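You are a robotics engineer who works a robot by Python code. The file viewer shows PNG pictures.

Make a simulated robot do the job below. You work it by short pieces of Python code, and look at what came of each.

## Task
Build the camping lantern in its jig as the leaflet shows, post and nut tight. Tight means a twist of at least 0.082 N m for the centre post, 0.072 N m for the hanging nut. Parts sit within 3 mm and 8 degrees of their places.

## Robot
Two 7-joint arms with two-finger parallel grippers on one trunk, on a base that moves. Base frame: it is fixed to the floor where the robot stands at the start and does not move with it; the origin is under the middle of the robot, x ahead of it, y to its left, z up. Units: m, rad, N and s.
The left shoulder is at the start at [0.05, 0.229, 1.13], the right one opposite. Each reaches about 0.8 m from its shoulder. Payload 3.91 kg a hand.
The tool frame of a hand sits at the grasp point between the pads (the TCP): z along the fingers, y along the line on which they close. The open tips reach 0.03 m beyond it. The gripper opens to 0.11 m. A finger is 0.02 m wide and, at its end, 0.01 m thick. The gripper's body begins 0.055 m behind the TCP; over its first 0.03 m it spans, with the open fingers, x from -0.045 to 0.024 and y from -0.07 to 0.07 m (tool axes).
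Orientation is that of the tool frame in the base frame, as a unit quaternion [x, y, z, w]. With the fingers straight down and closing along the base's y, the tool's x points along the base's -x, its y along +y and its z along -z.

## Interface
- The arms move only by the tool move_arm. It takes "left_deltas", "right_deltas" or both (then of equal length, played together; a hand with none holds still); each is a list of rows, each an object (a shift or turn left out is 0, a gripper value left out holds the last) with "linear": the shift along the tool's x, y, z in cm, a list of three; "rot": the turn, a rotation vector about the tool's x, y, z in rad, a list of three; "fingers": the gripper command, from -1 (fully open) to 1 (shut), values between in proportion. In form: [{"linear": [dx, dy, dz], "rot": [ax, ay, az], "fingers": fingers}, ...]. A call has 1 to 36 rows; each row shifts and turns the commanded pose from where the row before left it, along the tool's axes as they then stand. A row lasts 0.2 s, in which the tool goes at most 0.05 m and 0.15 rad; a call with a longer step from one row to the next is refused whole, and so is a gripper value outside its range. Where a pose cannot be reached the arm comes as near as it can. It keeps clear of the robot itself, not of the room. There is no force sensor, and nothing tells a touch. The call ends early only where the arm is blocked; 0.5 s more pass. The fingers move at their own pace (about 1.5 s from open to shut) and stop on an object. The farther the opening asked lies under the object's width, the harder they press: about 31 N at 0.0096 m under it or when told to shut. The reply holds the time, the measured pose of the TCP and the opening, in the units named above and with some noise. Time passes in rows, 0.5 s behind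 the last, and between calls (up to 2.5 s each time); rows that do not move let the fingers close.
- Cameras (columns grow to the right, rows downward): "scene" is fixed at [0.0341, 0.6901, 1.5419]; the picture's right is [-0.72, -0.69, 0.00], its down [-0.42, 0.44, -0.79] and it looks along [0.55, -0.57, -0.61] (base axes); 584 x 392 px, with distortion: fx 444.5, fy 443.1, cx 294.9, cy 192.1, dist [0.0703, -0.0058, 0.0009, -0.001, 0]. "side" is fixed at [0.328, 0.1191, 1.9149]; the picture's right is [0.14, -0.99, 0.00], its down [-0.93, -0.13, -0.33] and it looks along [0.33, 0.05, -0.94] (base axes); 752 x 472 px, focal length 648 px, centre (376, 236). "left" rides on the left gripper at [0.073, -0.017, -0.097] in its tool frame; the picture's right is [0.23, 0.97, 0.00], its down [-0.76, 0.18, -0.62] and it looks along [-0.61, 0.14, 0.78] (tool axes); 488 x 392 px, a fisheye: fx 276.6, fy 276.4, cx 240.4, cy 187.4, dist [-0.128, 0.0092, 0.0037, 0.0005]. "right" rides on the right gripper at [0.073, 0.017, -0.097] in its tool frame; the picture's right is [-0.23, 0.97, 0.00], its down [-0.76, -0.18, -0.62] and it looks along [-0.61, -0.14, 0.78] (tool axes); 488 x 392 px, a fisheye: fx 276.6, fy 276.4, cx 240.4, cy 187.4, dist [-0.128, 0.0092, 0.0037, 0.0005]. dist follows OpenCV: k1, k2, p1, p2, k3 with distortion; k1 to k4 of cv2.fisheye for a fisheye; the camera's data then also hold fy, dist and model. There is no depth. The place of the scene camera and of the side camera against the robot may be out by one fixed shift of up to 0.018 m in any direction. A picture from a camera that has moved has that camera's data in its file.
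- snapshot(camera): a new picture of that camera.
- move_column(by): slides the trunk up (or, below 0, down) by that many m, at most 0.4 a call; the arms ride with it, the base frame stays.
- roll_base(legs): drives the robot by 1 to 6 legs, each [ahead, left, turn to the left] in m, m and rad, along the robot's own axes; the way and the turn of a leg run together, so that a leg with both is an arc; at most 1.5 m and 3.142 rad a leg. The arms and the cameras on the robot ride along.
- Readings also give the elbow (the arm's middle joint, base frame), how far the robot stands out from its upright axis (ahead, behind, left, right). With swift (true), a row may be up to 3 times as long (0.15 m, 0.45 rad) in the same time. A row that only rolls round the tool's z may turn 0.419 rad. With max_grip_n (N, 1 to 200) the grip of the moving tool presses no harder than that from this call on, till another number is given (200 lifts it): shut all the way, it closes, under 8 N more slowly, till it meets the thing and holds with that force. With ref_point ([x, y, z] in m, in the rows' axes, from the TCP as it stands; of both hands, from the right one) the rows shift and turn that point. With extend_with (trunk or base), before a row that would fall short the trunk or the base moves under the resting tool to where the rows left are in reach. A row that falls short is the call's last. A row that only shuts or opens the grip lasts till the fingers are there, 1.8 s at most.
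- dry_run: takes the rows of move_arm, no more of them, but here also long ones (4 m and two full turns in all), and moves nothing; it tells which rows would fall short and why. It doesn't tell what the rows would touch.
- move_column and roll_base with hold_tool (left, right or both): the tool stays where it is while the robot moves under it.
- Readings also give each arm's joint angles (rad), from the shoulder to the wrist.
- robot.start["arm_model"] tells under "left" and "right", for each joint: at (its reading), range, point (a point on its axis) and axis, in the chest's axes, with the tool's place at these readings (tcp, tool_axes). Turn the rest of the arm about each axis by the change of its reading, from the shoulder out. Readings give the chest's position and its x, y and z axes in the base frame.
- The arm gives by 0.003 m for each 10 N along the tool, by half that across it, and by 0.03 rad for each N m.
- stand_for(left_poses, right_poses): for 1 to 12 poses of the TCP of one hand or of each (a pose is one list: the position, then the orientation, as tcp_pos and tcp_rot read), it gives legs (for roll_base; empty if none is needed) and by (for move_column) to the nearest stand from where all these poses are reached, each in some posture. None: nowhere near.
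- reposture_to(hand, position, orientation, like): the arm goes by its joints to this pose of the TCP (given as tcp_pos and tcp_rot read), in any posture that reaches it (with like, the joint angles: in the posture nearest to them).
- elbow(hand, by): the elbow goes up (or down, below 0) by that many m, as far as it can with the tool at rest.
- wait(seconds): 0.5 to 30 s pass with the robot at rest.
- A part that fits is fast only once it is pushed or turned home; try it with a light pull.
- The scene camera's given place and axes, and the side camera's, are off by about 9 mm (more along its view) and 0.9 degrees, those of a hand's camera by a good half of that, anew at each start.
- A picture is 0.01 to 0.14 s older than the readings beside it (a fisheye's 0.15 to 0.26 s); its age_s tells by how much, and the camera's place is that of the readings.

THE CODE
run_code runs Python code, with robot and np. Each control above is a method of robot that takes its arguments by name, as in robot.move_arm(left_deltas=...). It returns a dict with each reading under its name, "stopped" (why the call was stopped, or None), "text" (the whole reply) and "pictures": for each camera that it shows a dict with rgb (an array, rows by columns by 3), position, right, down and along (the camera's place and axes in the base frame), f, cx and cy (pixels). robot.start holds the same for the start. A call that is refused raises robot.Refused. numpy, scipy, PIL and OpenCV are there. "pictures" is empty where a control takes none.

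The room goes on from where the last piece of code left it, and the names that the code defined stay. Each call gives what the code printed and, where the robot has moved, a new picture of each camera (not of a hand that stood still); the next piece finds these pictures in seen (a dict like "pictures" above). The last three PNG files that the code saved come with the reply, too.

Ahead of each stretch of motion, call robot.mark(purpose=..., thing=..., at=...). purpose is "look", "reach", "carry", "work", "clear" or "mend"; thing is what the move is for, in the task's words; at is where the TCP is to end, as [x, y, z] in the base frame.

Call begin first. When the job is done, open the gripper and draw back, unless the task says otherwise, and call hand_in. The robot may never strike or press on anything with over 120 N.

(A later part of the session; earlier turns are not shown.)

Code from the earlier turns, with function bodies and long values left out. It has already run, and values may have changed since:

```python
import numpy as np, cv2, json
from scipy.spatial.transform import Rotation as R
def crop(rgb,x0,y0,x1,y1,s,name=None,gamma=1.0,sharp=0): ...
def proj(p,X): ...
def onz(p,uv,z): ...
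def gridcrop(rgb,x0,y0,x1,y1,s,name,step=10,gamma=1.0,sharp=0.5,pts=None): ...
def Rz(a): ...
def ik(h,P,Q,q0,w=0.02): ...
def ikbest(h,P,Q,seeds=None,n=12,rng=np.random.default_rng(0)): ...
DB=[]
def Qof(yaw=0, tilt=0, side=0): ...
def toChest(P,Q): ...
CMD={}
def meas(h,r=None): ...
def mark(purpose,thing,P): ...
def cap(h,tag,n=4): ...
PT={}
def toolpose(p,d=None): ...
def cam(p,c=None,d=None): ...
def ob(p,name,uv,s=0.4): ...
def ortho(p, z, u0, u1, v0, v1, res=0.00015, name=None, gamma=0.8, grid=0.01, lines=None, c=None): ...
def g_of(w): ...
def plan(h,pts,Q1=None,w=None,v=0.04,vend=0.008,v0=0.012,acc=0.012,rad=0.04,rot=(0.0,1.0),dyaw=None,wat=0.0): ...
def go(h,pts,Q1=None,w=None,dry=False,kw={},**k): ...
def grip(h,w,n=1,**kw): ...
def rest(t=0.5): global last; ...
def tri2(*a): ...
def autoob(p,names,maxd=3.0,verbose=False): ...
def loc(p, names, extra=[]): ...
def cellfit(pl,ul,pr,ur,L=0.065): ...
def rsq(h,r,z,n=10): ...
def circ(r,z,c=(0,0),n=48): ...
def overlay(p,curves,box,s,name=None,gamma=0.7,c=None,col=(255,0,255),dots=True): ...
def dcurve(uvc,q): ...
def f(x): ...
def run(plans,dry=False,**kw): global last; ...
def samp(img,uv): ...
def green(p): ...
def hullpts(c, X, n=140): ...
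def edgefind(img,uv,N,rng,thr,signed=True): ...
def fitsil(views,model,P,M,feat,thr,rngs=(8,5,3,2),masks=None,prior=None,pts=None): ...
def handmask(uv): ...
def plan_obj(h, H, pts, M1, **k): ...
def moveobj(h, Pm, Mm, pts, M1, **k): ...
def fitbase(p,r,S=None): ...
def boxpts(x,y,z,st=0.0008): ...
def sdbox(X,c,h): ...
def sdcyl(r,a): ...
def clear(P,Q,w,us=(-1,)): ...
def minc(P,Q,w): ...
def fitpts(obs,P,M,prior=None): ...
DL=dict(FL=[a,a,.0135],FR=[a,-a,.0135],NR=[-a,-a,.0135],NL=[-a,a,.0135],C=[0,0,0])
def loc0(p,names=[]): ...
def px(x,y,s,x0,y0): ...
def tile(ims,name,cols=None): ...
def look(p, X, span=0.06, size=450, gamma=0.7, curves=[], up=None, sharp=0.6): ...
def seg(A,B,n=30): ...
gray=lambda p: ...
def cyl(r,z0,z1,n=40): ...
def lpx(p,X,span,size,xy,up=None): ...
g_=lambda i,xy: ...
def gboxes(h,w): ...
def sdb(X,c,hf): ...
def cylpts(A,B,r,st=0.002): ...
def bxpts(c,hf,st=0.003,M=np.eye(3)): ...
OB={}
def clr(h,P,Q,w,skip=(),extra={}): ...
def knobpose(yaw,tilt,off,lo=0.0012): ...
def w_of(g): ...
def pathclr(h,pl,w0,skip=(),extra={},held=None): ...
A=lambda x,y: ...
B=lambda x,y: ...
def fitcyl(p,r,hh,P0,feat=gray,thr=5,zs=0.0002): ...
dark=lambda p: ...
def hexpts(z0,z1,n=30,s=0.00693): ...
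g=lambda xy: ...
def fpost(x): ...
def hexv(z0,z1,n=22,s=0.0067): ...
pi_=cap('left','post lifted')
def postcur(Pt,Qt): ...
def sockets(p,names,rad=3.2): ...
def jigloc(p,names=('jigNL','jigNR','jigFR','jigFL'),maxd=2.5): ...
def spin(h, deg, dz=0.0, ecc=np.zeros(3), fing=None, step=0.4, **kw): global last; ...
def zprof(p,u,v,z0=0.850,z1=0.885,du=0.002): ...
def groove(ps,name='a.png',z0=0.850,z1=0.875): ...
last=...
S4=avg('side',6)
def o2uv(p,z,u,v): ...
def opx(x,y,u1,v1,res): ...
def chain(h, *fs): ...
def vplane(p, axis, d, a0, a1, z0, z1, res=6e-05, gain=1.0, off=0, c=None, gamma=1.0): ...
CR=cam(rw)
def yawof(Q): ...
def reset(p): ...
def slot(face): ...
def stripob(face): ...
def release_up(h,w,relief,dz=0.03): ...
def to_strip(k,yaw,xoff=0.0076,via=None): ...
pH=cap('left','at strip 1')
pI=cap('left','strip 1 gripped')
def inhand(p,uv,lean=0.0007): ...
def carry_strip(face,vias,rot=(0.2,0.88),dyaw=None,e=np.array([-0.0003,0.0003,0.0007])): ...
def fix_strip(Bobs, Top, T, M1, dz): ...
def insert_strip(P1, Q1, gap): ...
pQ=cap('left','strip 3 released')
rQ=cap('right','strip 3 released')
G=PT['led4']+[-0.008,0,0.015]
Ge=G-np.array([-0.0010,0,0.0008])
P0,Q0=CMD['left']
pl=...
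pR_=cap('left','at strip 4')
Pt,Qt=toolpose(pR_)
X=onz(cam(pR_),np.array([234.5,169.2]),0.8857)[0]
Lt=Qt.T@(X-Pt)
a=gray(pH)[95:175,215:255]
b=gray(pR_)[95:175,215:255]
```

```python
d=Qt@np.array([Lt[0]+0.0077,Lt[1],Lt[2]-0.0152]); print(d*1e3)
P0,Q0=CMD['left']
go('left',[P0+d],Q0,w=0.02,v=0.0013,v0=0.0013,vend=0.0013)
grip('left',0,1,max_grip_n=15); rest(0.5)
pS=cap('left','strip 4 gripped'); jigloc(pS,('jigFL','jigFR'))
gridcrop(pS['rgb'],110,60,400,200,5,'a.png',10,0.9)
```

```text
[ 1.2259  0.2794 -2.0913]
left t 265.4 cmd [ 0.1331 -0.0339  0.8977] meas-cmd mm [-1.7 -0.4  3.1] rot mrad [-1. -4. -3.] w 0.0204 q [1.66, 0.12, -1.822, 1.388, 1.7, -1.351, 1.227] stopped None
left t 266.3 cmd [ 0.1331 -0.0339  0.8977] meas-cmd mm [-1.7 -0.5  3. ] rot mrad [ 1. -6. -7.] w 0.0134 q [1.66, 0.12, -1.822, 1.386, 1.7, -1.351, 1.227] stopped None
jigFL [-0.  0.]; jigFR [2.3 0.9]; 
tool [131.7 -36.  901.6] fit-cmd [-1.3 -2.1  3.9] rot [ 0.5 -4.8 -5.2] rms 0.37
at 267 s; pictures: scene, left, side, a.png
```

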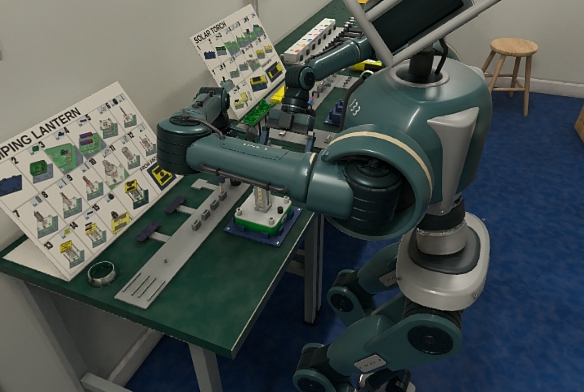

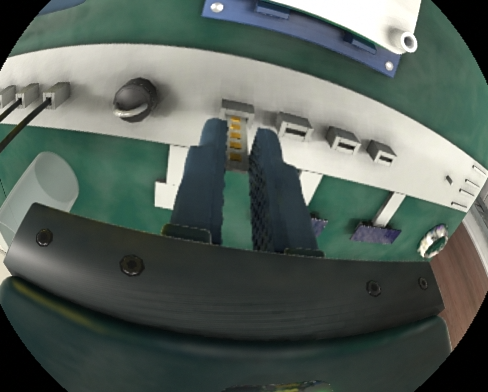

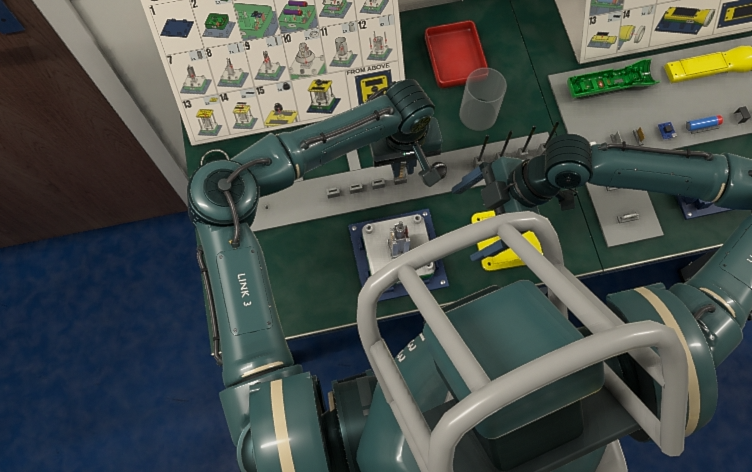

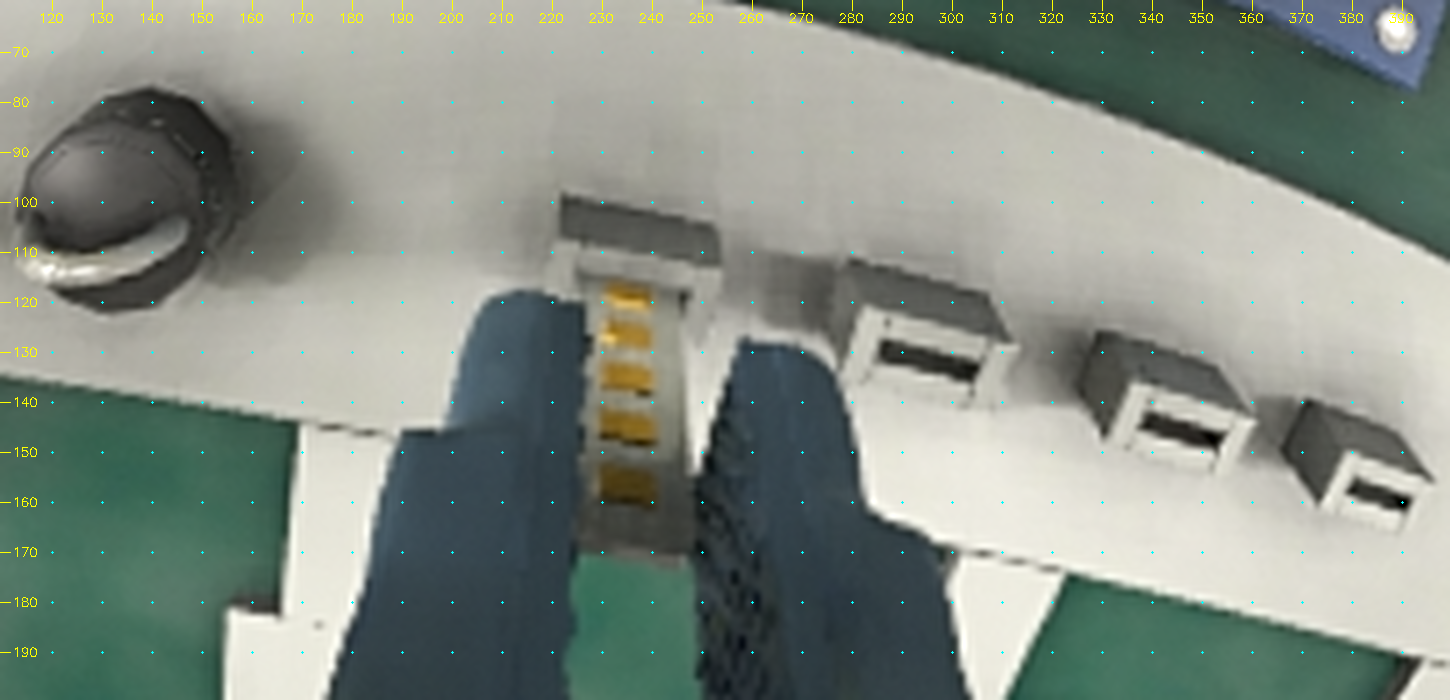

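```python
ob(pS,'led4',(234.5,169.4),0.4); loc(pS,[])
Hst=inhand(pS,(234.5,169.4),0.0025); del OB['led4']
SK=np.array([0.0014,0.0013,0.9152])
pl=carry_strip(0,[[0.06,-0.034,0.937],[-0.005,-0.036,0.945],[-0.028,-0.012,0.942],[-0.022,0.0015,0.937]],rot=(0.2,0.8),e=np.array([-0.001,-0.0003,0.001]))
run({'left':pl},dry=True)
```

```text
tool [131.5 -34.8 900.6] fit-cmd [-1.6 -0.9  2.9] rot [-1.  -5.4 -4.6] rms 1.15
top in tool [-7.4298 -0.0427 14.9656] bottom [-9.4964  0.     94.7388]
[([0.143, -0.034, 0.814], 0), ([0.143, -0.034, 0.833], 0), ([0.143, -0.034, 0.861], 0), ([0.143, -0.034, 0.89], 0), ([0.129, -0.034, 0.914], 0), ([0.102, -0.034, 0.923], 0), ([0.074, -0.034, 0.932], -1), ([0.046, -0.034, 0.939], -1), ([0.017, -0.035, 0.942], -1), ([-0.011, -0.029, 0.944], -1), ([-0.025, -0.006, 0.94], -1), ([-0.012, 0.002, 0.928], -1), ([-0.009, 0.002, 0.919], -1)]
strip [(np.float64(2.9), 'post'), (np.float64(3.8), 'sR'), (np.float64(3.8), 'sink'), (np.float64(4.0), 'sL')]
hand [(11.8, 'post', 'tip', [-0.016, 0.002, 1.014]), (46.9, 'sL', 'tip', [-0.016, 0.002, 1.014]), (46.9, 'sR', 'tip', [-0.016, 0.002, 1.014]), (50.2, 'sB', 'tip', [-0.016, 0.002, 1.014])]
13 rows every row is in reach
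at 267 s; pictures: scene, side
```

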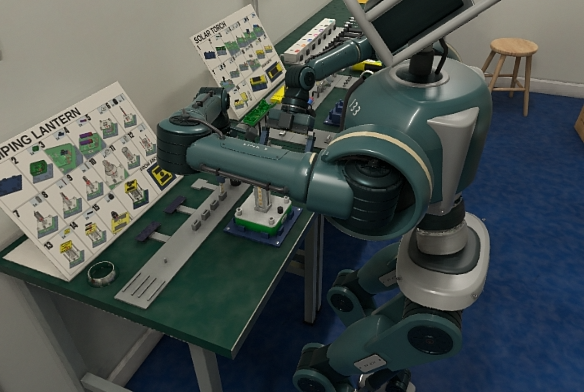

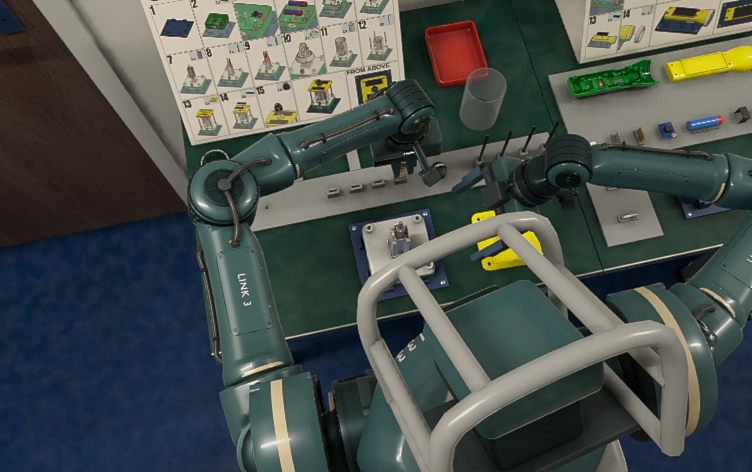

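```python
P0,Q0=CMD['left']; B0=P0+Q0@Hst[0]; T,M1=slot(0); Th=T+[0,0,0.005]-np.array([-0.0007,-0.0003,0.001])
pl=chain('left',lambda:plan_obj('left',Hst,[B0+[0,0,0.03]],(Q0@Hst[1]),v=0.02,v0=0.005,vend=0.02),
   lambda:plan_obj('left',Hst,[B0+[0,0,0.107],[0.06,-0.034,0.937],[-0.005,-0.036,0.945],[-0.022,-0.022,0.943]],M1,v=0.03,v0=0.025,vend=0.015,rad=0.018,rot=(0.2,0.8)),
   lambda:plan_obj('left',Hst,[[-0.024,-0.004,0.938],Th+[-0.004,0,0.009],Th],M1,v=0.011,v0=0.011,vend=0.003,acc=0.004,rad=0.008))
print(np.round(np.array([p+q@Hst[0] for p,q in pl[0]]),3)[-9:])
run({'left':pl}); rest(0.5)
pT=cap('left','strip 4 over slot'); rT=cap('right','strip 4 over slot'); jigloc(pT)
Pt,Qt=toolpose(pT); Bs=Pt+Qt@Hst[0]; print(Bs*1e3,T*1e3)
tile([ortho(pT,z,-0.024,0.012,-0.018,0.02,0.00006,None,1.0,0.002) for z in(0.9152,Bs[2])],'a.png')
tile([vplane(rT,1,v,-0.022,0.008,0.905,0.947,0.00006,1.3,10,c=dict(CR,rgb=rT['rgb'])) for v in(-0.0129,-0.0056)],'b.png')
```

```text
[[ 0.05  -0.034  0.938]
 [ 0.022 -0.035  0.942]
 [-0.006 -0.032  0.944]
 [-0.022 -0.022  0.943]
 [-0.023 -0.012  0.94 ]
 [-0.022 -0.004  0.936]
 [-0.015  0.     0.93 ]
 [-0.011  0.002  0.923]
 [-0.009  0.002  0.919]]
left t 270.3 cmd [-0.0161  0.0021  1.0142] meas-cmd mm [-1.9 -1.7  1.4] rot mrad [ 5. -0.  1.] w 0.0133 q [1.922, 0.335, -1.653, 2.004, 1.911, -1.468, 1.606] stopped None
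jigNR [0.2 0.3]; jigFR [ 0.5 -0.6]; 
tool [ -17.2    0.7 1015.3] fit-cmd [-1.1 -1.4  1.1] rot [ 3.2 -1.6  2.4] rms 0.28
[-10.0165   0.7258 920.3598] [ -9.7983   1.4955 915.2   ]
at 271 s; pictures: scene, left, side, a.png, b.png
```

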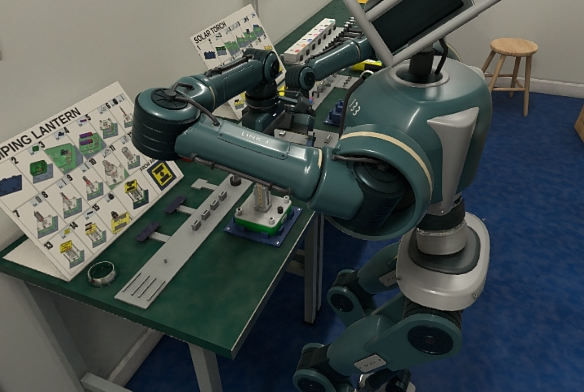

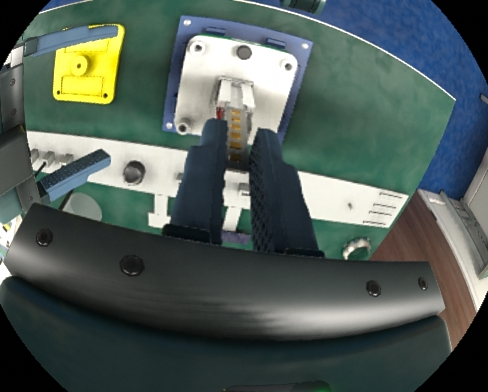

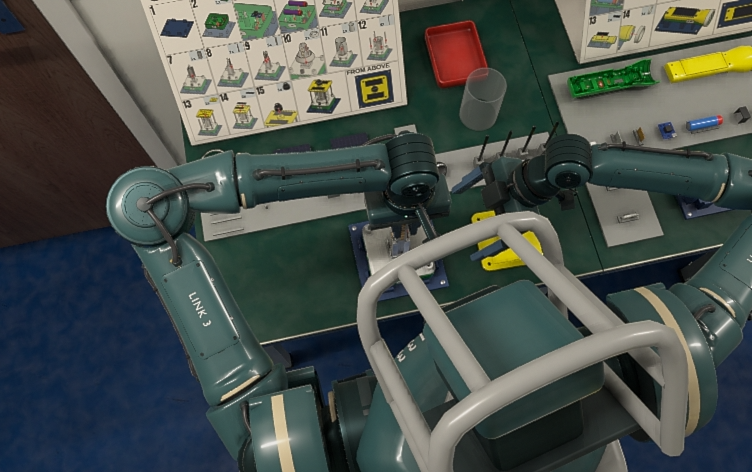

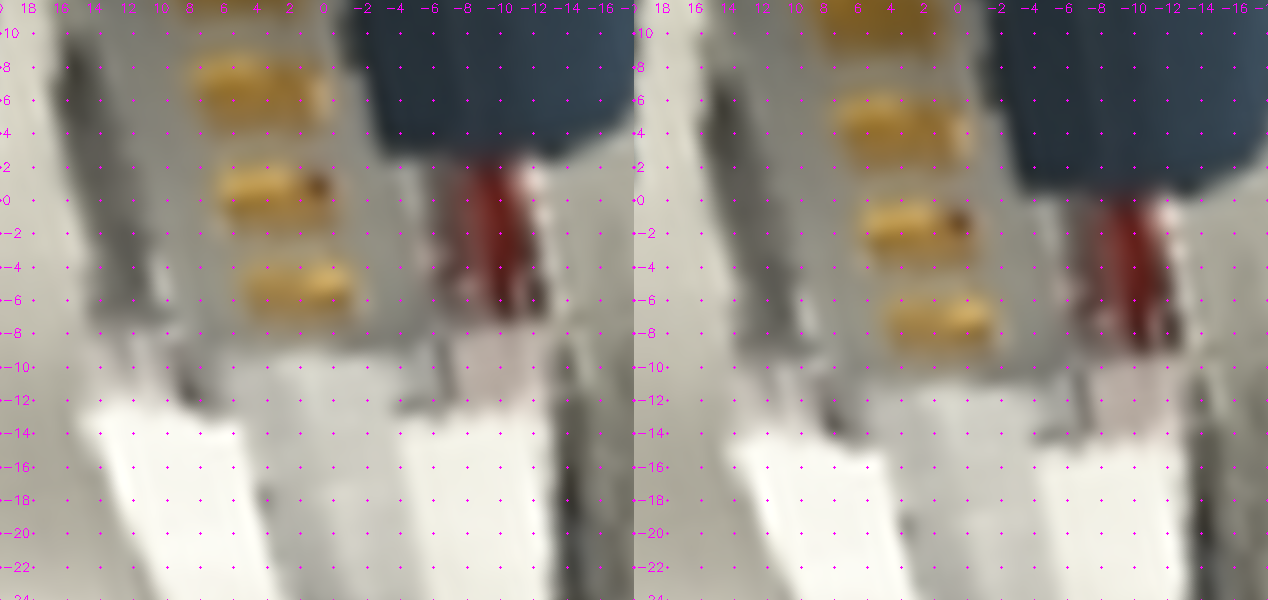

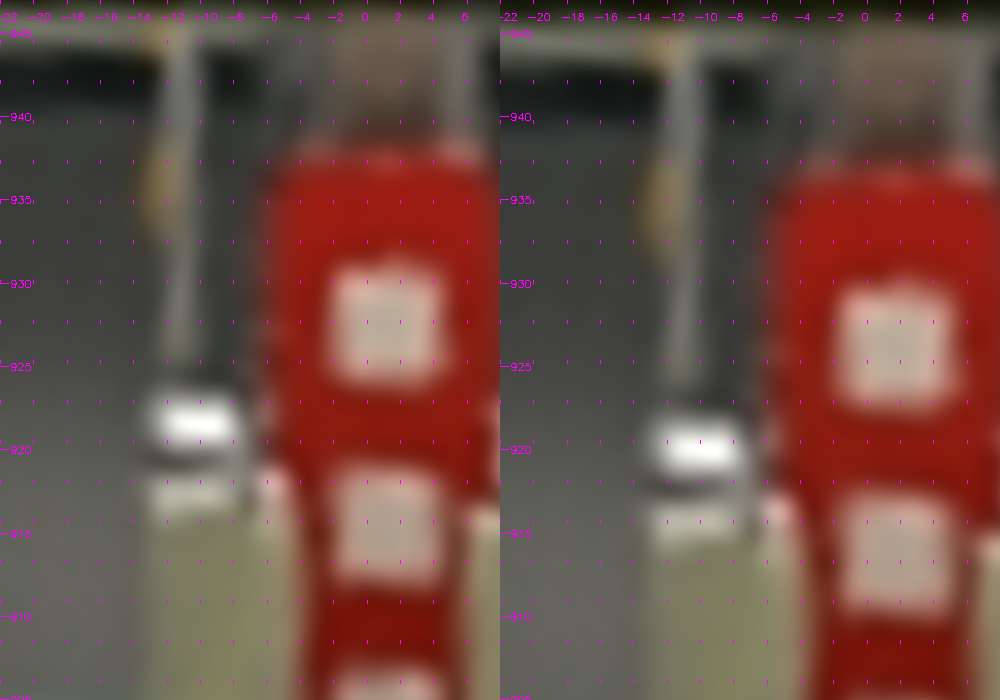

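```python
P0,Q0=CMD['left']; P1=P0+[0.0008,0.0004,-0.0015]; Q1=Q0
pl=chain('left',lambda:plan('left',[P1],Q1,v=0.0012,v0=0.0012,vend=0.0012),lambda:plan('left',[P1-[0,0,0.009]],Q1,v=0.004,v0=0.003,vend=0.003))
run({'left':pl})
ez=meas('left')[0][2]-CMD['left'][0][2]
if ez<0.003: go('left',[[P1[0],P1[1],0.9695]],Q1,v=0.012,v0=0.006,vend=0.005)
rest(0.5)
pU=cap('left','strip 4 in slot'); rU=cap('right','strip 4 in slot'); jigloc(pU)
tile([vplane(rU,1,-0.0095,-0.034,0.012,0.895,0.947,0.00007,1.3,10,c=dict(CR,rgb=rU['rgb'])),crop(pU['rgb'],185,70,300,190,6,None,1.0,0.5)],'a.png')
```

```text
left t 272.2 cmd [-0.0153  0.0025  1.0037] meas-cmd mm [-2.7 -1.4  0.9] rot mrad [ 5. -2.  1.] w 0.0133 q [1.904, 0.335, -1.67, 2.016, 1.885, -1.452, 1.614] stopped None
left t 273.5 cmd [-0.0153  0.0025  0.9695] meas-cmd mm [-2.2 -0.4  0.9] rot mrad [3. 0. 1.] w 0.0133 q [1.845, 0.332, -1.724, 2.035, 1.803, -1.403, 1.632] stopped None
jigNR [-0.4  0.6]; jigFR [ 0.8 -1.1]; 
tool [-16.6   2.2 970.8] fit-cmd [-1.3 -0.2  1.3] rot [ 3.9 -0.8  1.1] rms 0.6
at 274 s; pictures: scene, left, side, a.png
```

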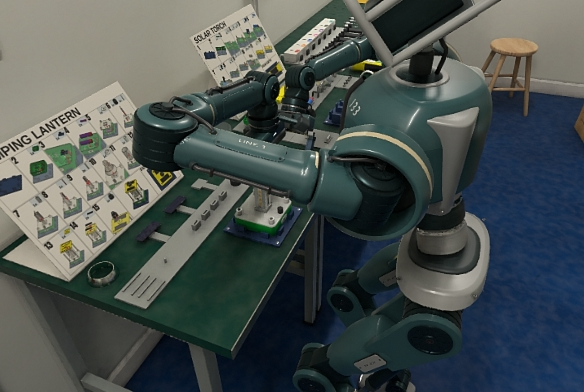

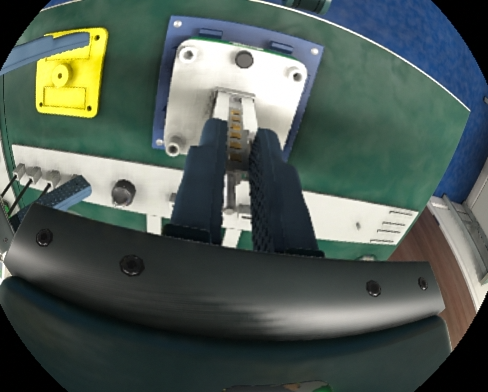

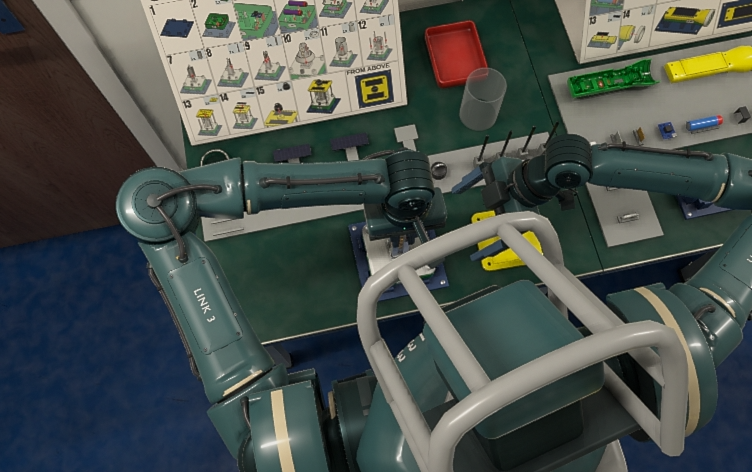

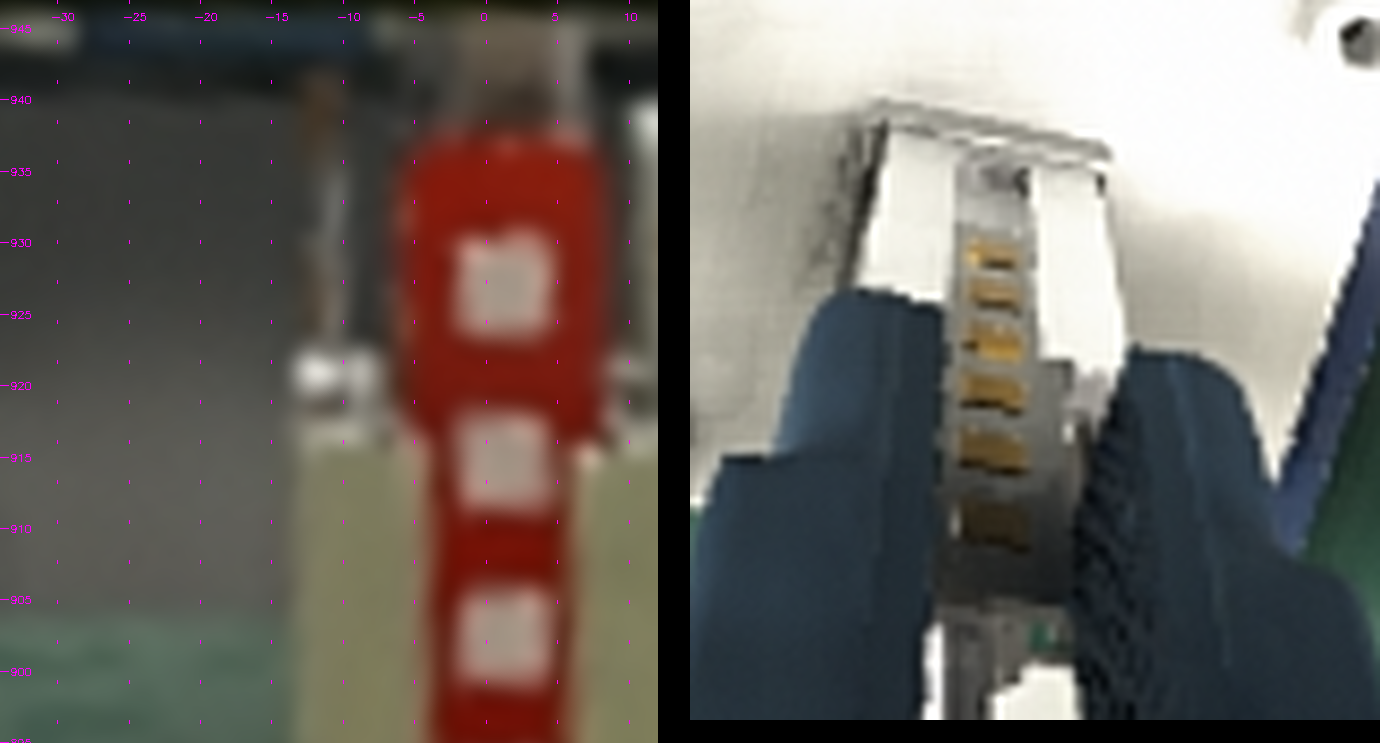

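```python
P0,Q0=CMD['left']
mark('work','white LED strip',[P0[0],P0[1],0.951])
go('left',[[P0[0],P0[1],0.9600]],Q0,v=0.005,v0=0.004,vend=0.004)
if meas('left')[0][2]<0.9632:
    go('left',[[P0[0],P0[1],0.9465]],Q0,v=0.005,v0=0.004,vend=0.002)
    zz=meas('left')[0][2]; print(zz)
    if 0.9492<zz<0.9535:
        mark('clear','white LED strip',CMD['left'][0]+[0,0,0.035])
        run({'left':release_up('left',0.027,0.0042)},max_grip_n=200)
rest(0.5)
pV=cap('left','strip 4 released'); rV=cap('right','strip 4 released'); jigloc(pV)
tile([vplane(rV,1,-0.0055,-0.022,0.024,0.895,0.947,0.00007,1.3,10,c=dict(CR,rgb=rV['rgb'])),crop(pV['rgb'],185,70,300,200,6,None,1.0,0.5)],'a.png')
```

```text
left t 274.7 cmd [-0.0153  0.0025  0.96  ] meas-cmd mm [-3.   0.1  0.4] rot mrad [ 5. -0.  1.] w 0.0133 q [1.826, 0.328, -1.742, 2.037, 1.775, -1.388, 1.637] stopped None
left t 275.7 cmd [-0.0153  0.0025  0.9465] meas-cmd mm [-3.3 -2.2  3.6] rot mrad [ 5. -2.  1.] w 0.0133 q [1.806, 0.321, -1.759, 2.04, 1.745, -1.372, 1.648] stopped None
0.9501
left t 277.7 cmd [-0.0153  0.0025  0.9807] meas-cmd mm [-3.  -0.7  1. ] rot mrad [ 5. -2.  1.] w 0.0273 q [1.871, 0.33, -1.71, 2.028, 1.833, -1.414, 1.627] stopped None
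jigNR [-0.5  0.8]; jigFR [ 0.3 -0.7]; 
tool [-16.6   2.  981.6] fit-cmd [-1.3 -0.5  0.9] rot [ 3.8 -3.5  1.3] rms 0.5
at 278 s; pictures: scene, left, side, a.png
```

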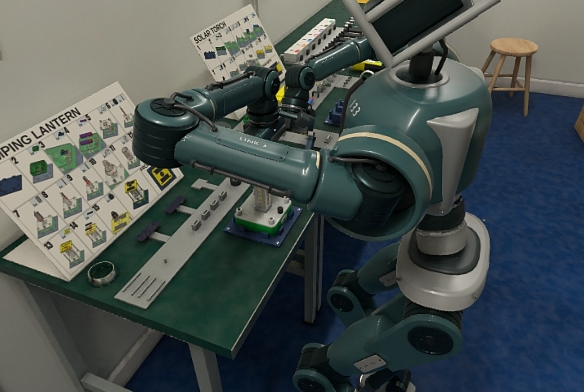

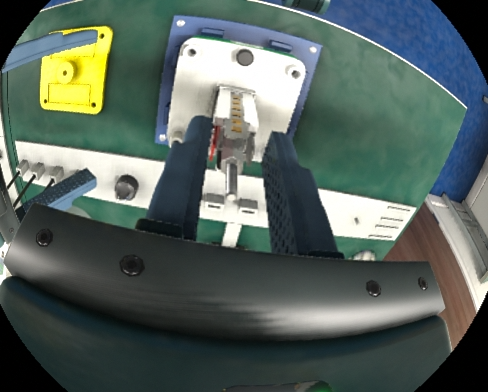

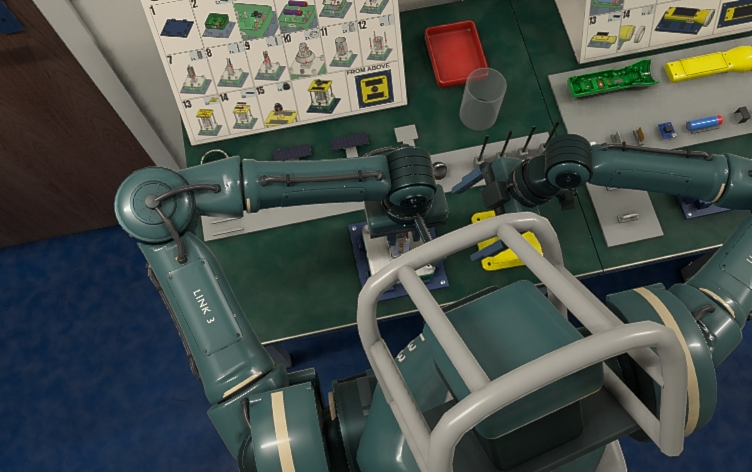

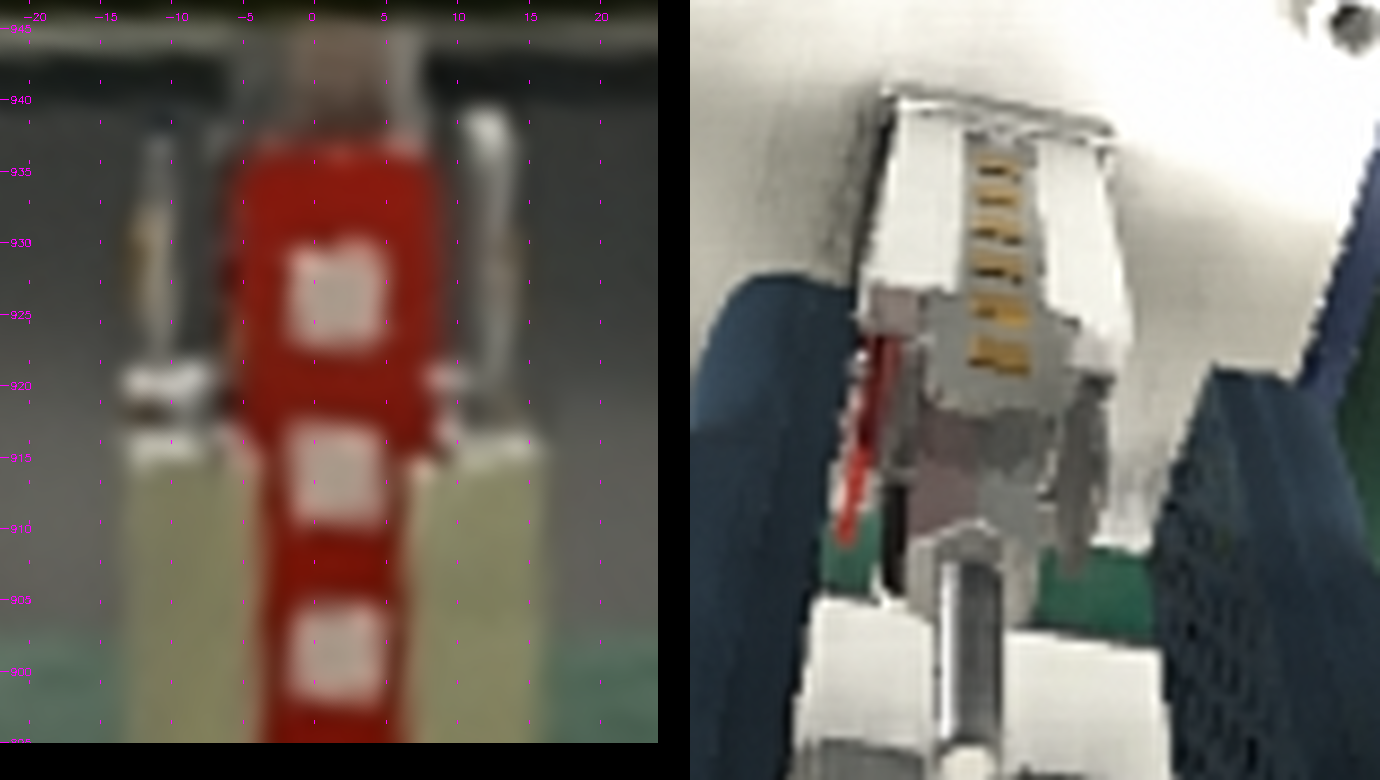

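```python
OB['sF']=stripob(0)
RC=np.array([0.250,0.295,0.811])
vs=[pH,pI,pS,pi_,DB[42],S4,DB[3],DB[77],DB[0]]
cur=[circ(0.0275,0.821,RC[:2],24),circ(0.033,0.801,RC[:2],24)]
tile([look(p,RC,0.1,440,curves=cur) for p in vs],'a.png',3)
tile([vplane(p,1,v,-0.06,-0.028,0.836,0.866,0.00005,1.2,10,c=dict(CR,rgb=p['rgb'])) for p,v in((rV,-0.006),(rV,0.001))],'b.png')
```

```text
at 278 s; pictures: a.png, b.png
```

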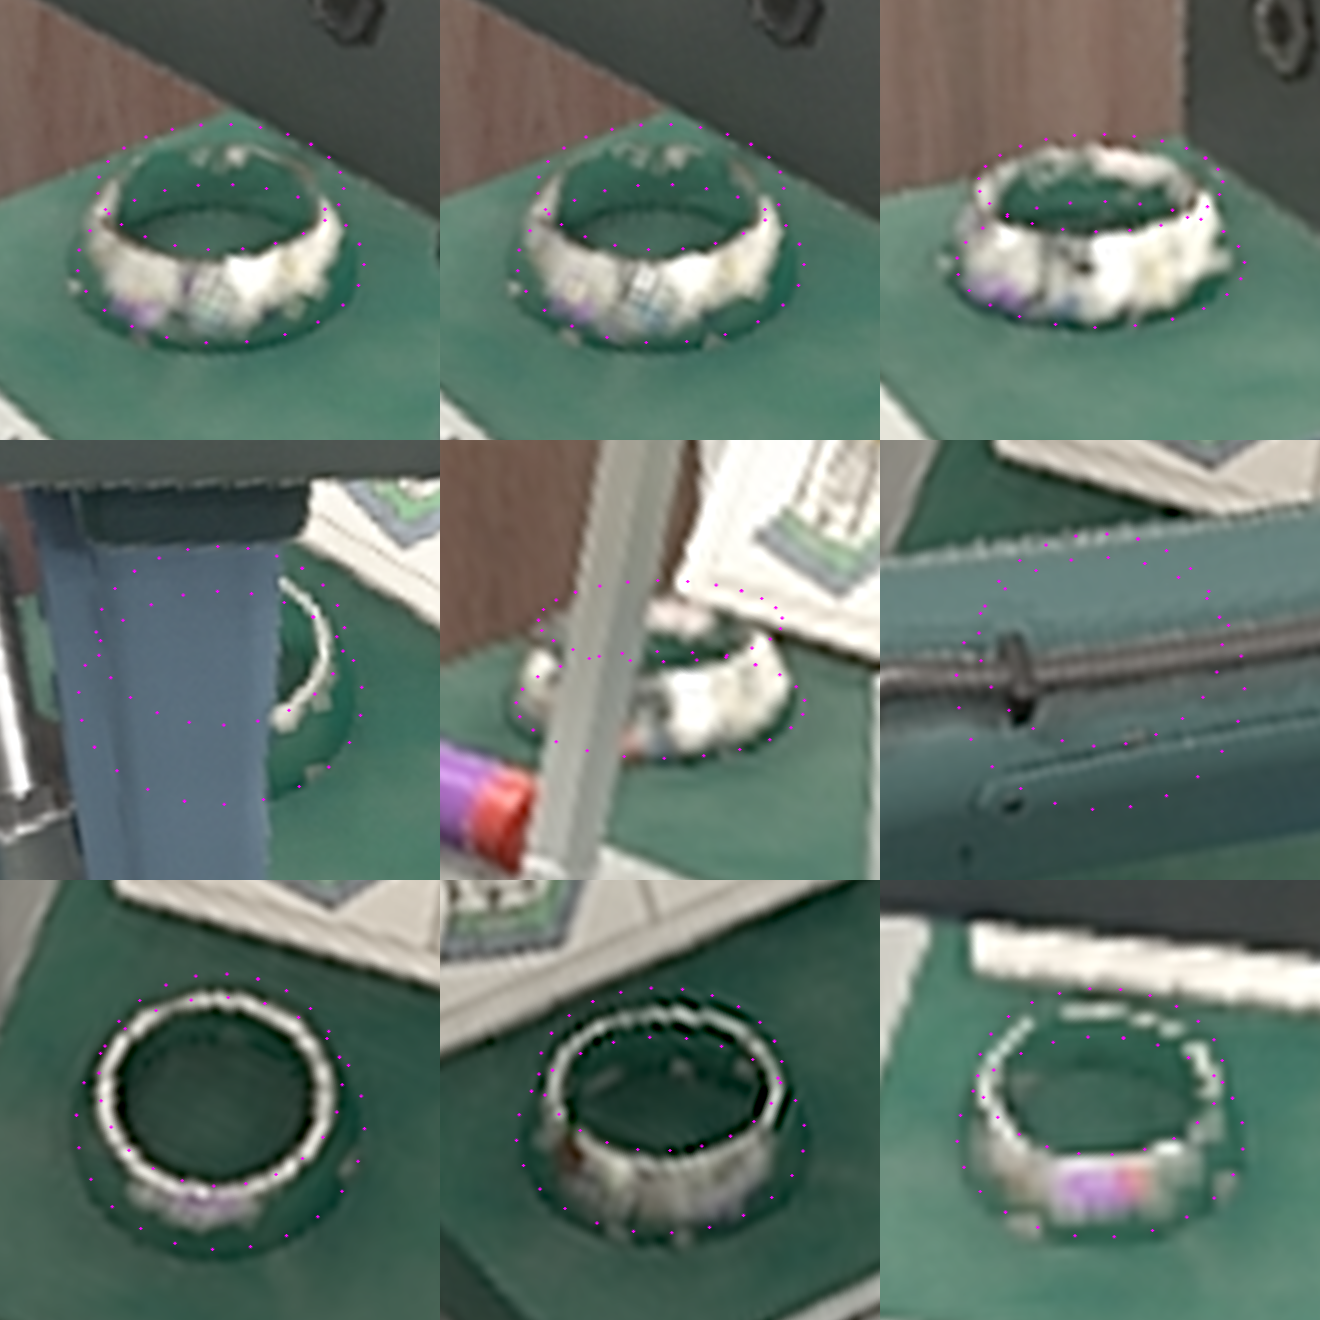

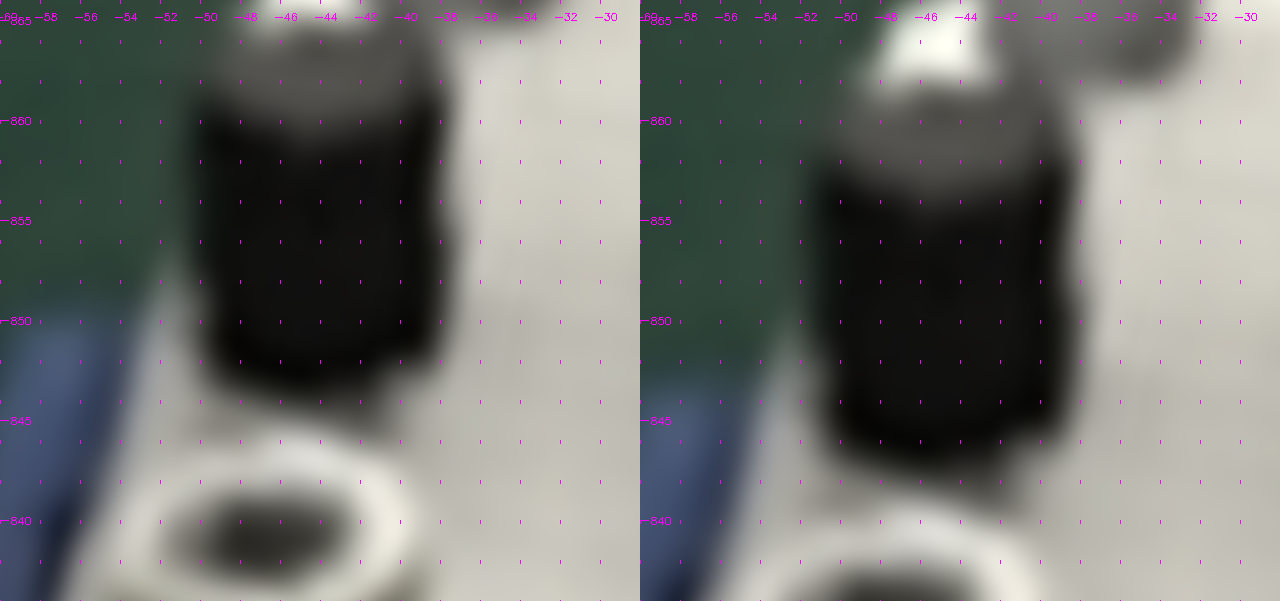

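```python
f_=lambda p,xy:(p,lpx(p,RC,0.1,440,xy))
RT=tri2(f_(DB[3],(215,216)),f_(DB[77],(226,208)),f_(pH,(217,204)),f_(DB[0],(220,206)))
cur=[circ(0.0266,RT[2],RT[:2],24),circ(0.0325,0.8012,RT[:2],24)]
tile([look(p,RC,0.1,460,curves=cur) for p in (pH,DB[3],DB[77])],'a.png')
DK=np.array([0.0014,0.0013]); DY=-1.0
for n in('NR','NL','FR','FL'):
    c=DK+(Rz(np.radians(DY))@np.array(DL[n]))[:2]; OB['sock'+n]=cylpts([*c,0.845],[*c,0.8585],0.0062)
OB['knob']=cylpts([-0.0442,0.002,0.845],[-0.0442,0.002,0.858],0.007)
g1=np.arange(-0.052,0.0521,0.004); OB['deck']=np.array([[DK[0]+a,DK[1]+b,0.8445] for a in g1 for b in g1])
OB['pin']=cylpts([0.1415,0.216,0.805],[0.1415,0.216,0.818],0.003)
gu=np.arange(0.0,0.30,0.005); gv=np.arange(0.2,0.39,0.005); TBL=np.array([[a,b,0.8065 if 0.1<a<0.182 else 0.8012] for a in gu for b in gv])
def ringpose(C,z0,yaw,tilt,fwd,lo=0.002):
    Q=Qof(yaw,tilt); fw=np.array([np.cos(np.radians(yaw)),np.sin(np.radians(yaw)),0])
    tip=np.array([C[0],C[1],z0+lo+0.010*np.sin(np.radians(tilt))])+fwd*fw; return tip-0.03*Q[:,2],Q
for tilt in(38,42,46):
    for fwd in(0.0,0.004,0.007):
        P,Q=ringpose(RT,0.8012,0,tilt,fwd); P2,Q2=ringpose(DK,0.8445,0,tilt,fwd)
        print(tilt,fwd,[(float(a),b,c) for a,b,c in clr('left',P,Q,0.08,('ring',),{'table':TBL})[:3]],[(float(a),b,c) for a,b,c in clr('left',P2,Q2,0.075,('deck',))[:3]])
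```

```text
[248.4 294.9 816.1] [array([ 0.3, -0.3]), array([-0.2, -0. ]), array([ 0.4, -0.1]), array([ 0.1, -0.3])]
38 0.0 [(2.1, 'table', 'tip'), (46.3, 'leaf', 'tip'), (49.6, 'pin', 'cam')] [(10.3, 'post', 'body'), (10.8, 'sF', 'body'), (14.2, 'sR', 'body')]
38 0.004 [(2.1, 'table', 'tip'), (42.5, 'leaf', 'tip'), (47.8, 'pin', 'cam')] [(6.3, 'post', 'body'), (8.4, 'sF', 'body'), (11.7, 'sR', 'body')]
38 0.007 [(3.1, 'table', 'tip'), (39.7, 'leaf', 'tip'), (46.4, 'pin', 'cam')] [(3.4, 'post', 'body'), (6.5, 'sF', 'body'), (9.8, 'sR', 'body')]
42 0.0 [(2.2, 'table', 'tip'), (44.7, 'pin', 'upper'), (47.1, 'leaf', 'tip')] [(12.9, 'sockNL', 'finger'), (14.0, 'sockNR', 'finger'), (14.4, 'sF', 'body')]
42 0.004 [(2.0, 'table', 'tip'), (43.3, 'leaf', 'tip'), (44.0, 'pin', 'cam')] [(11.7, 'sF', 'body'), (12.8, 'post', 'body'), (15.5, 'sR', 'body')]
42 0.007 [(2.9, 'table', 'tip'), (40.5, 'leaf', 'tip'), (42.6, 'pin', 'cam')] [(9.7, 'sF', 'body'), (9.8, 'post', 'body'), (13.3, 'sR', 'body')]
46 0.0 [(2.5, 'table', 'tip'), (37.9, 'pin', 'upper'), (47.9, 'leaf', 'tip')] [(11.2, 'sockNL', 'finger'), (12.3, 'sockNR', 'finger'), (19.2, 'sF', 'body')]
46 0.004 [(2.0, 'table', 'tip'), (37.2, 'pin', 'upper'), (44.1, 'leaf', 'tip')] [(14.0, 'sockNL', 'finger'), (15.0, 'sockNR', 'finger'), (15.6, 'sF', 'body')]
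46 0.007 [(2.5, 'table', 'tip'), (36.9, 'pin', 'upper'), (41.3, 'leaf', 'tip')] [(13.2, 'sF', 'body'), (16.1, 'sockNL', 'finger'), (16.3, 'post', 'body')]
at 278 s; pictures: a.png
```

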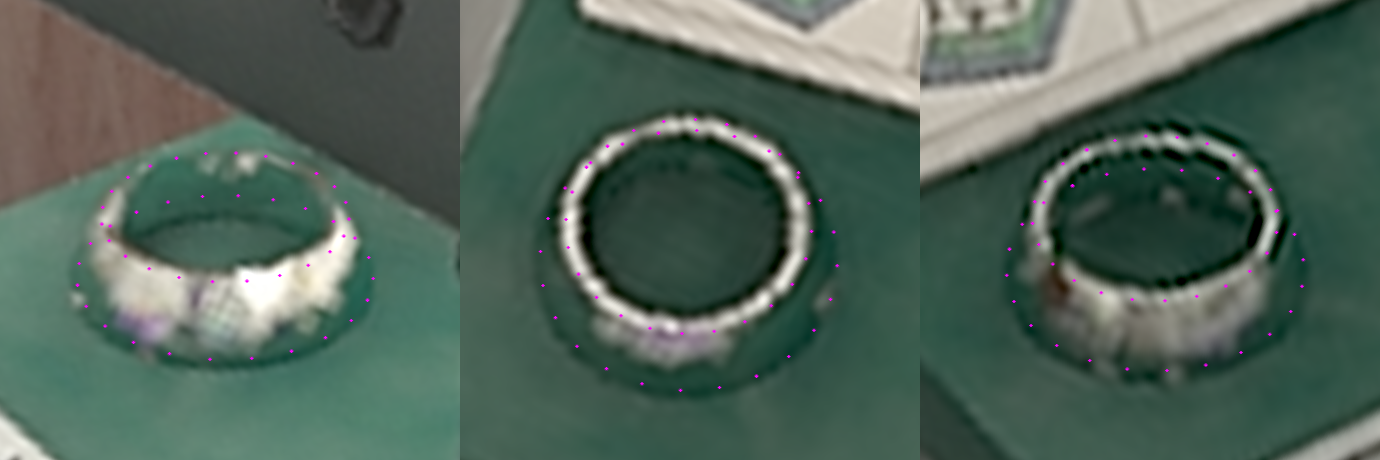

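```python
OB['ring']=np.r_[cylpts([*RT[:2],0.801],[*RT[:2],0.806],0.0325),cylpts([*RT[:2],0.811],[*RT[:2],0.8161],0.028)]
Pg,Qg=ringpose(RT,0.8012,0,45,0.006,0.001); Hg=Pg+[-0.006,0,0.018]
P0,Q0=CMD['left']
mark('reach','reflector ring',Pg)
pl=plan('left',[P0+[-0.006,0.008,0.035],[0.04,0.12,1.0],Hg+[-0.04,-0.03,0.06],Hg],Qg,w=0.088,v=0.04,v0=0.014,vend=0.006,rad=0.03,rot=(0.15,0.9),wat=0.15)
print(len(pl[0]),pathclr('left',pl,0.088,extra={'table':TBL})); print(pathclr('left',pl,0.03)); print(np.round(np.array([p for p,q in pl[0]]),3))
run({'left':pl},dry=True)
```

```text
14 [(5.4, 'post', 'tip', [0.008, 0.063, 1.008]), (17.1, 'ring', 'tip', [0.227, 0.295, 0.848]), (19.0, 'table', 'tip', [0.227, 0.295, 0.848]), (40.4, 'sR', 'tip', [-0.018, 0.008, 0.998])]
[(4.6, 'ring', 'tip', [0.227, 0.295, 0.848]), (7.3, 'post', 'tip', [-0.01, 0.03, 1.012]), (31.1, 'sF', 'tip', [-0.018, 0.008, 0.998]), (31.2, 'sR', 'tip', [-0.018, 0.008, 0.998])]
[[-0.018  0.008  0.998]
 [-0.01   0.03   1.012]
 [ 0.008  0.063  1.008]
 [ 0.026  0.096  1.003]
 [ 0.047  0.126  0.995]
 [ 0.071  0.151  0.98 ]
 [ 0.096  0.175  0.965]
 [ 0.121  0.199  0.95 ]
 [ 0.145  0.224  0.934]
 [ 0.17   0.248  0.919]
 [ 0.193  0.269  0.898]
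 [ 0.21   0.282  0.874]
 [ 0.221  0.291  0.857]
 [ 0.227  0.295  0.848]]
14 rows every row is in reach
at 278 s; pictures: scene, side
```

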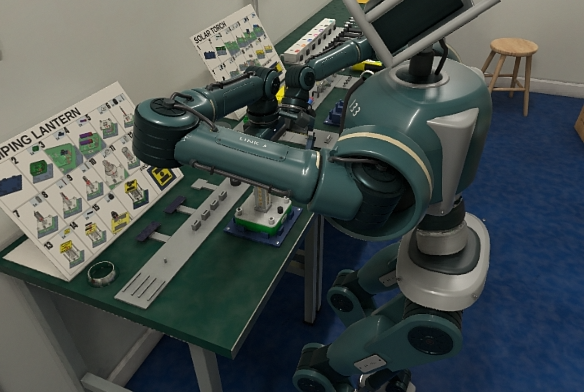

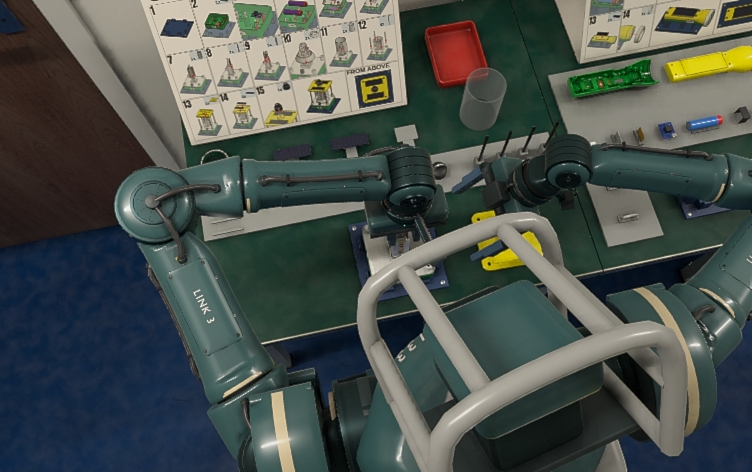

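```python
import inspect
def drypose(h,poses):
    c0=CMD[h]; P,Q=c0; rows=[]
    for P2,Q2 in poses:
        rows.append({'linear':[float(x*100) for x in Q.T@(P2-P)],'rot':[float(x) for x in R.from_matrix(Q.T@Q2).as_rotvec()]}); P,Q=P2,Q2
    r=robot.dry_run(**{h+'_deltas':rows}); return r['text']
for yaw in(0,-25,-45):
    Pg,Qg=ringpose(RT,0.8012,yaw,45,0.006,0.001); P2,Q2=ringpose(DK,0.8445,yaw,45,0.006,0.001)
    print(yaw,[(float(a),b,c) for a,b,c in clr('left',Pg,Qg,0.088,('ring',),{'table':TBL})[:3]],[(float(a),b,c) for a,b,c in clr('left',P2,Q2,0.078,('deck',))[:4]])
    print(drypose('left',[(CMD['left'][0]+[0,0,0.05],CMD['left'][1]),(Pg+[0,0,0.1],Qg),(Pg,Qg),(Pg+[0,0,0.15],Qg),(P2+[0,0,0.15],Q2),(P2,Q2)]))
    for P,Q in((Pg,Qg),(P2+[0,0,0.15],Q2),(P2,Q2)):
        r=ikbest('left',*toChest(P,Q),seeds=[np.array(last['left_joint angles'])],n=0) if False else ik('left',*toChest(P,Q),np.array(last['left_joint angles']))
        print('   ',r)
print(last['text'])
```

```text
0 [(2.3, 'table', 'tip'), (37.8, 'pin', 'upper'), (41.7, 'leaf', 'tip')] [(12.3, 'sF', 'body'), (15.2, 'sockNL', 'finger'), (15.7, 'post', 'body'), (16.2, 'sockNR', 'finger')]
every row is in reach
    (array([ 1.5323,  0.9596, -2.0539,  1.6962,  0.5541, -0.6553,  1.3952]), np.float64(8.978127745788294e-06), np.float64(0.0002346139695357818))
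    (array([ 1.9344,  0.1844, -1.6708,  2.3958,  1.1531, -1.7489,  2.1856]), np.float64(2.2498609391291845e-06), np.float64(5.9448467671630274e-05))
    (array([ 1.5905,  0.0791, -2.0733,  2.3038,  0.6562, -1.7347,  2.3406]), np.float64(8.342024655149881e-06), np.float64(0.0001873688642706606))
-25 [(1.3, 'table', 'tip'), (22.9, 'leaf', 'tip'), (56.1, 'pin', 'body')] [(4.1, 'sockNR', 'tip'), (5.7, 'sockFL', 'tip'), (11.0, 'sF', 'body'), (13.0, 'sL', 'body')]
left hand would fall short: row 5, 6 (row 5: joint 4 at its end (1 is at the shoulder); short by 0.07 m and 0.0 rad; another posture of the arm reaches the last pose; with extend_with the robot looks for a place from which the rows are in reach)
    (array([ 1.522 ,  1.0324, -2.0377,  1.5595,  1.3161, -0.2862,  0.2885]), np.float64(9.117199392642125e-06), np.float64(0.00020805919385796394))
    (array([ 1.9269,  0.4516, -1.6924,  2.5133,  1.0197, -1.4106,  1.7323]), np.float64(0.0016387185705379573), np.float64(0.02622625615976042))
    (array([ 1.5773,  0.3532, -2.1257,  2.4304,  0.3495, -1.4149,  1.9178]), np.float64(9.252050074091389e-06), np.float64(0.00022162910707325734))
-45 [(1.7, 'table', 'tip'), (11.9, 'leaf', 'tip'), (70.0, 'pin', 'finger')] [(5.7, 'sockNR', 'tip'), (5.8, 'sockFL', 'tip'), (9.5, 'knob', 'finger'), (11.2, 'sL', 'body')]
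left hand would fall short: row 5, 6 (row 5: joint 4 at its end (1 is at the shoulder); short by 0.035 m and 0.0 rad; another posture of the arm reaches the last pose; with extend_with the robot looks for a place from which the rows are in reach)
    (array([ 1.4759,  1.0006, -1.9774,  1.3424,  2.3934, -0.4725, -1.038 ]), np.float64(7.799389003912068e-06), np.float64(0.00019060324011565624))
    (array([ 1.9025,  0.6921, -1.7208,  2.5133,  1.0595, -1.047 ,  1.2401]), np.float64(0.0019528816001618712), np.float64(0.031183989303623847))
    (array([ 1.566 ,  0.5988, -2.1178,  2.4338,  0.2856, -1.0126,  1.5076]), np.float64(1.0569169768148175e-05), np.float64(0.00026713897758171484))
time: 278.2
left_tcp_pos: [0.6554, 0.1371, 0.9814]
left_tcp_rot: [-0.163, 0.986, 0.0, -0.012]
left_width: 0.0273
left_joint angles: [1.871, 0.33, -1.71, 2.028, 1.833, -1.414, 1.627]
left_elbow: [0.5616, 0.4218, 1.2137]
right_tcp_pos: [0.7162, 0.0232, 0.9285]
right_tcp_rot: [0.784, -0.545, -0.245, -0.171]
right_width: 0.1103
right_joint angles: [1.401, 1.084, -1.546, 2.272, 1.684, -0.965, -0.461]
right_elbow: [0.7286, -0.3773, 1.1023]
trunk travel left (down, up): [-0.35, 0.153]
robot x, y, heading: [0.3581, 0.0107, 0.36]
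stands out: [0.411, 0.295, 0.366, 0.551]
chest position: [0.3572, 0.0102, 1.1287]
chest axes: [[0.9361, 0.3518, 0.0], [-0.3518, 0.9361, 0.0], [0.0, 0.0, 1.0]]
at 278 s; pictures: scene, side
```

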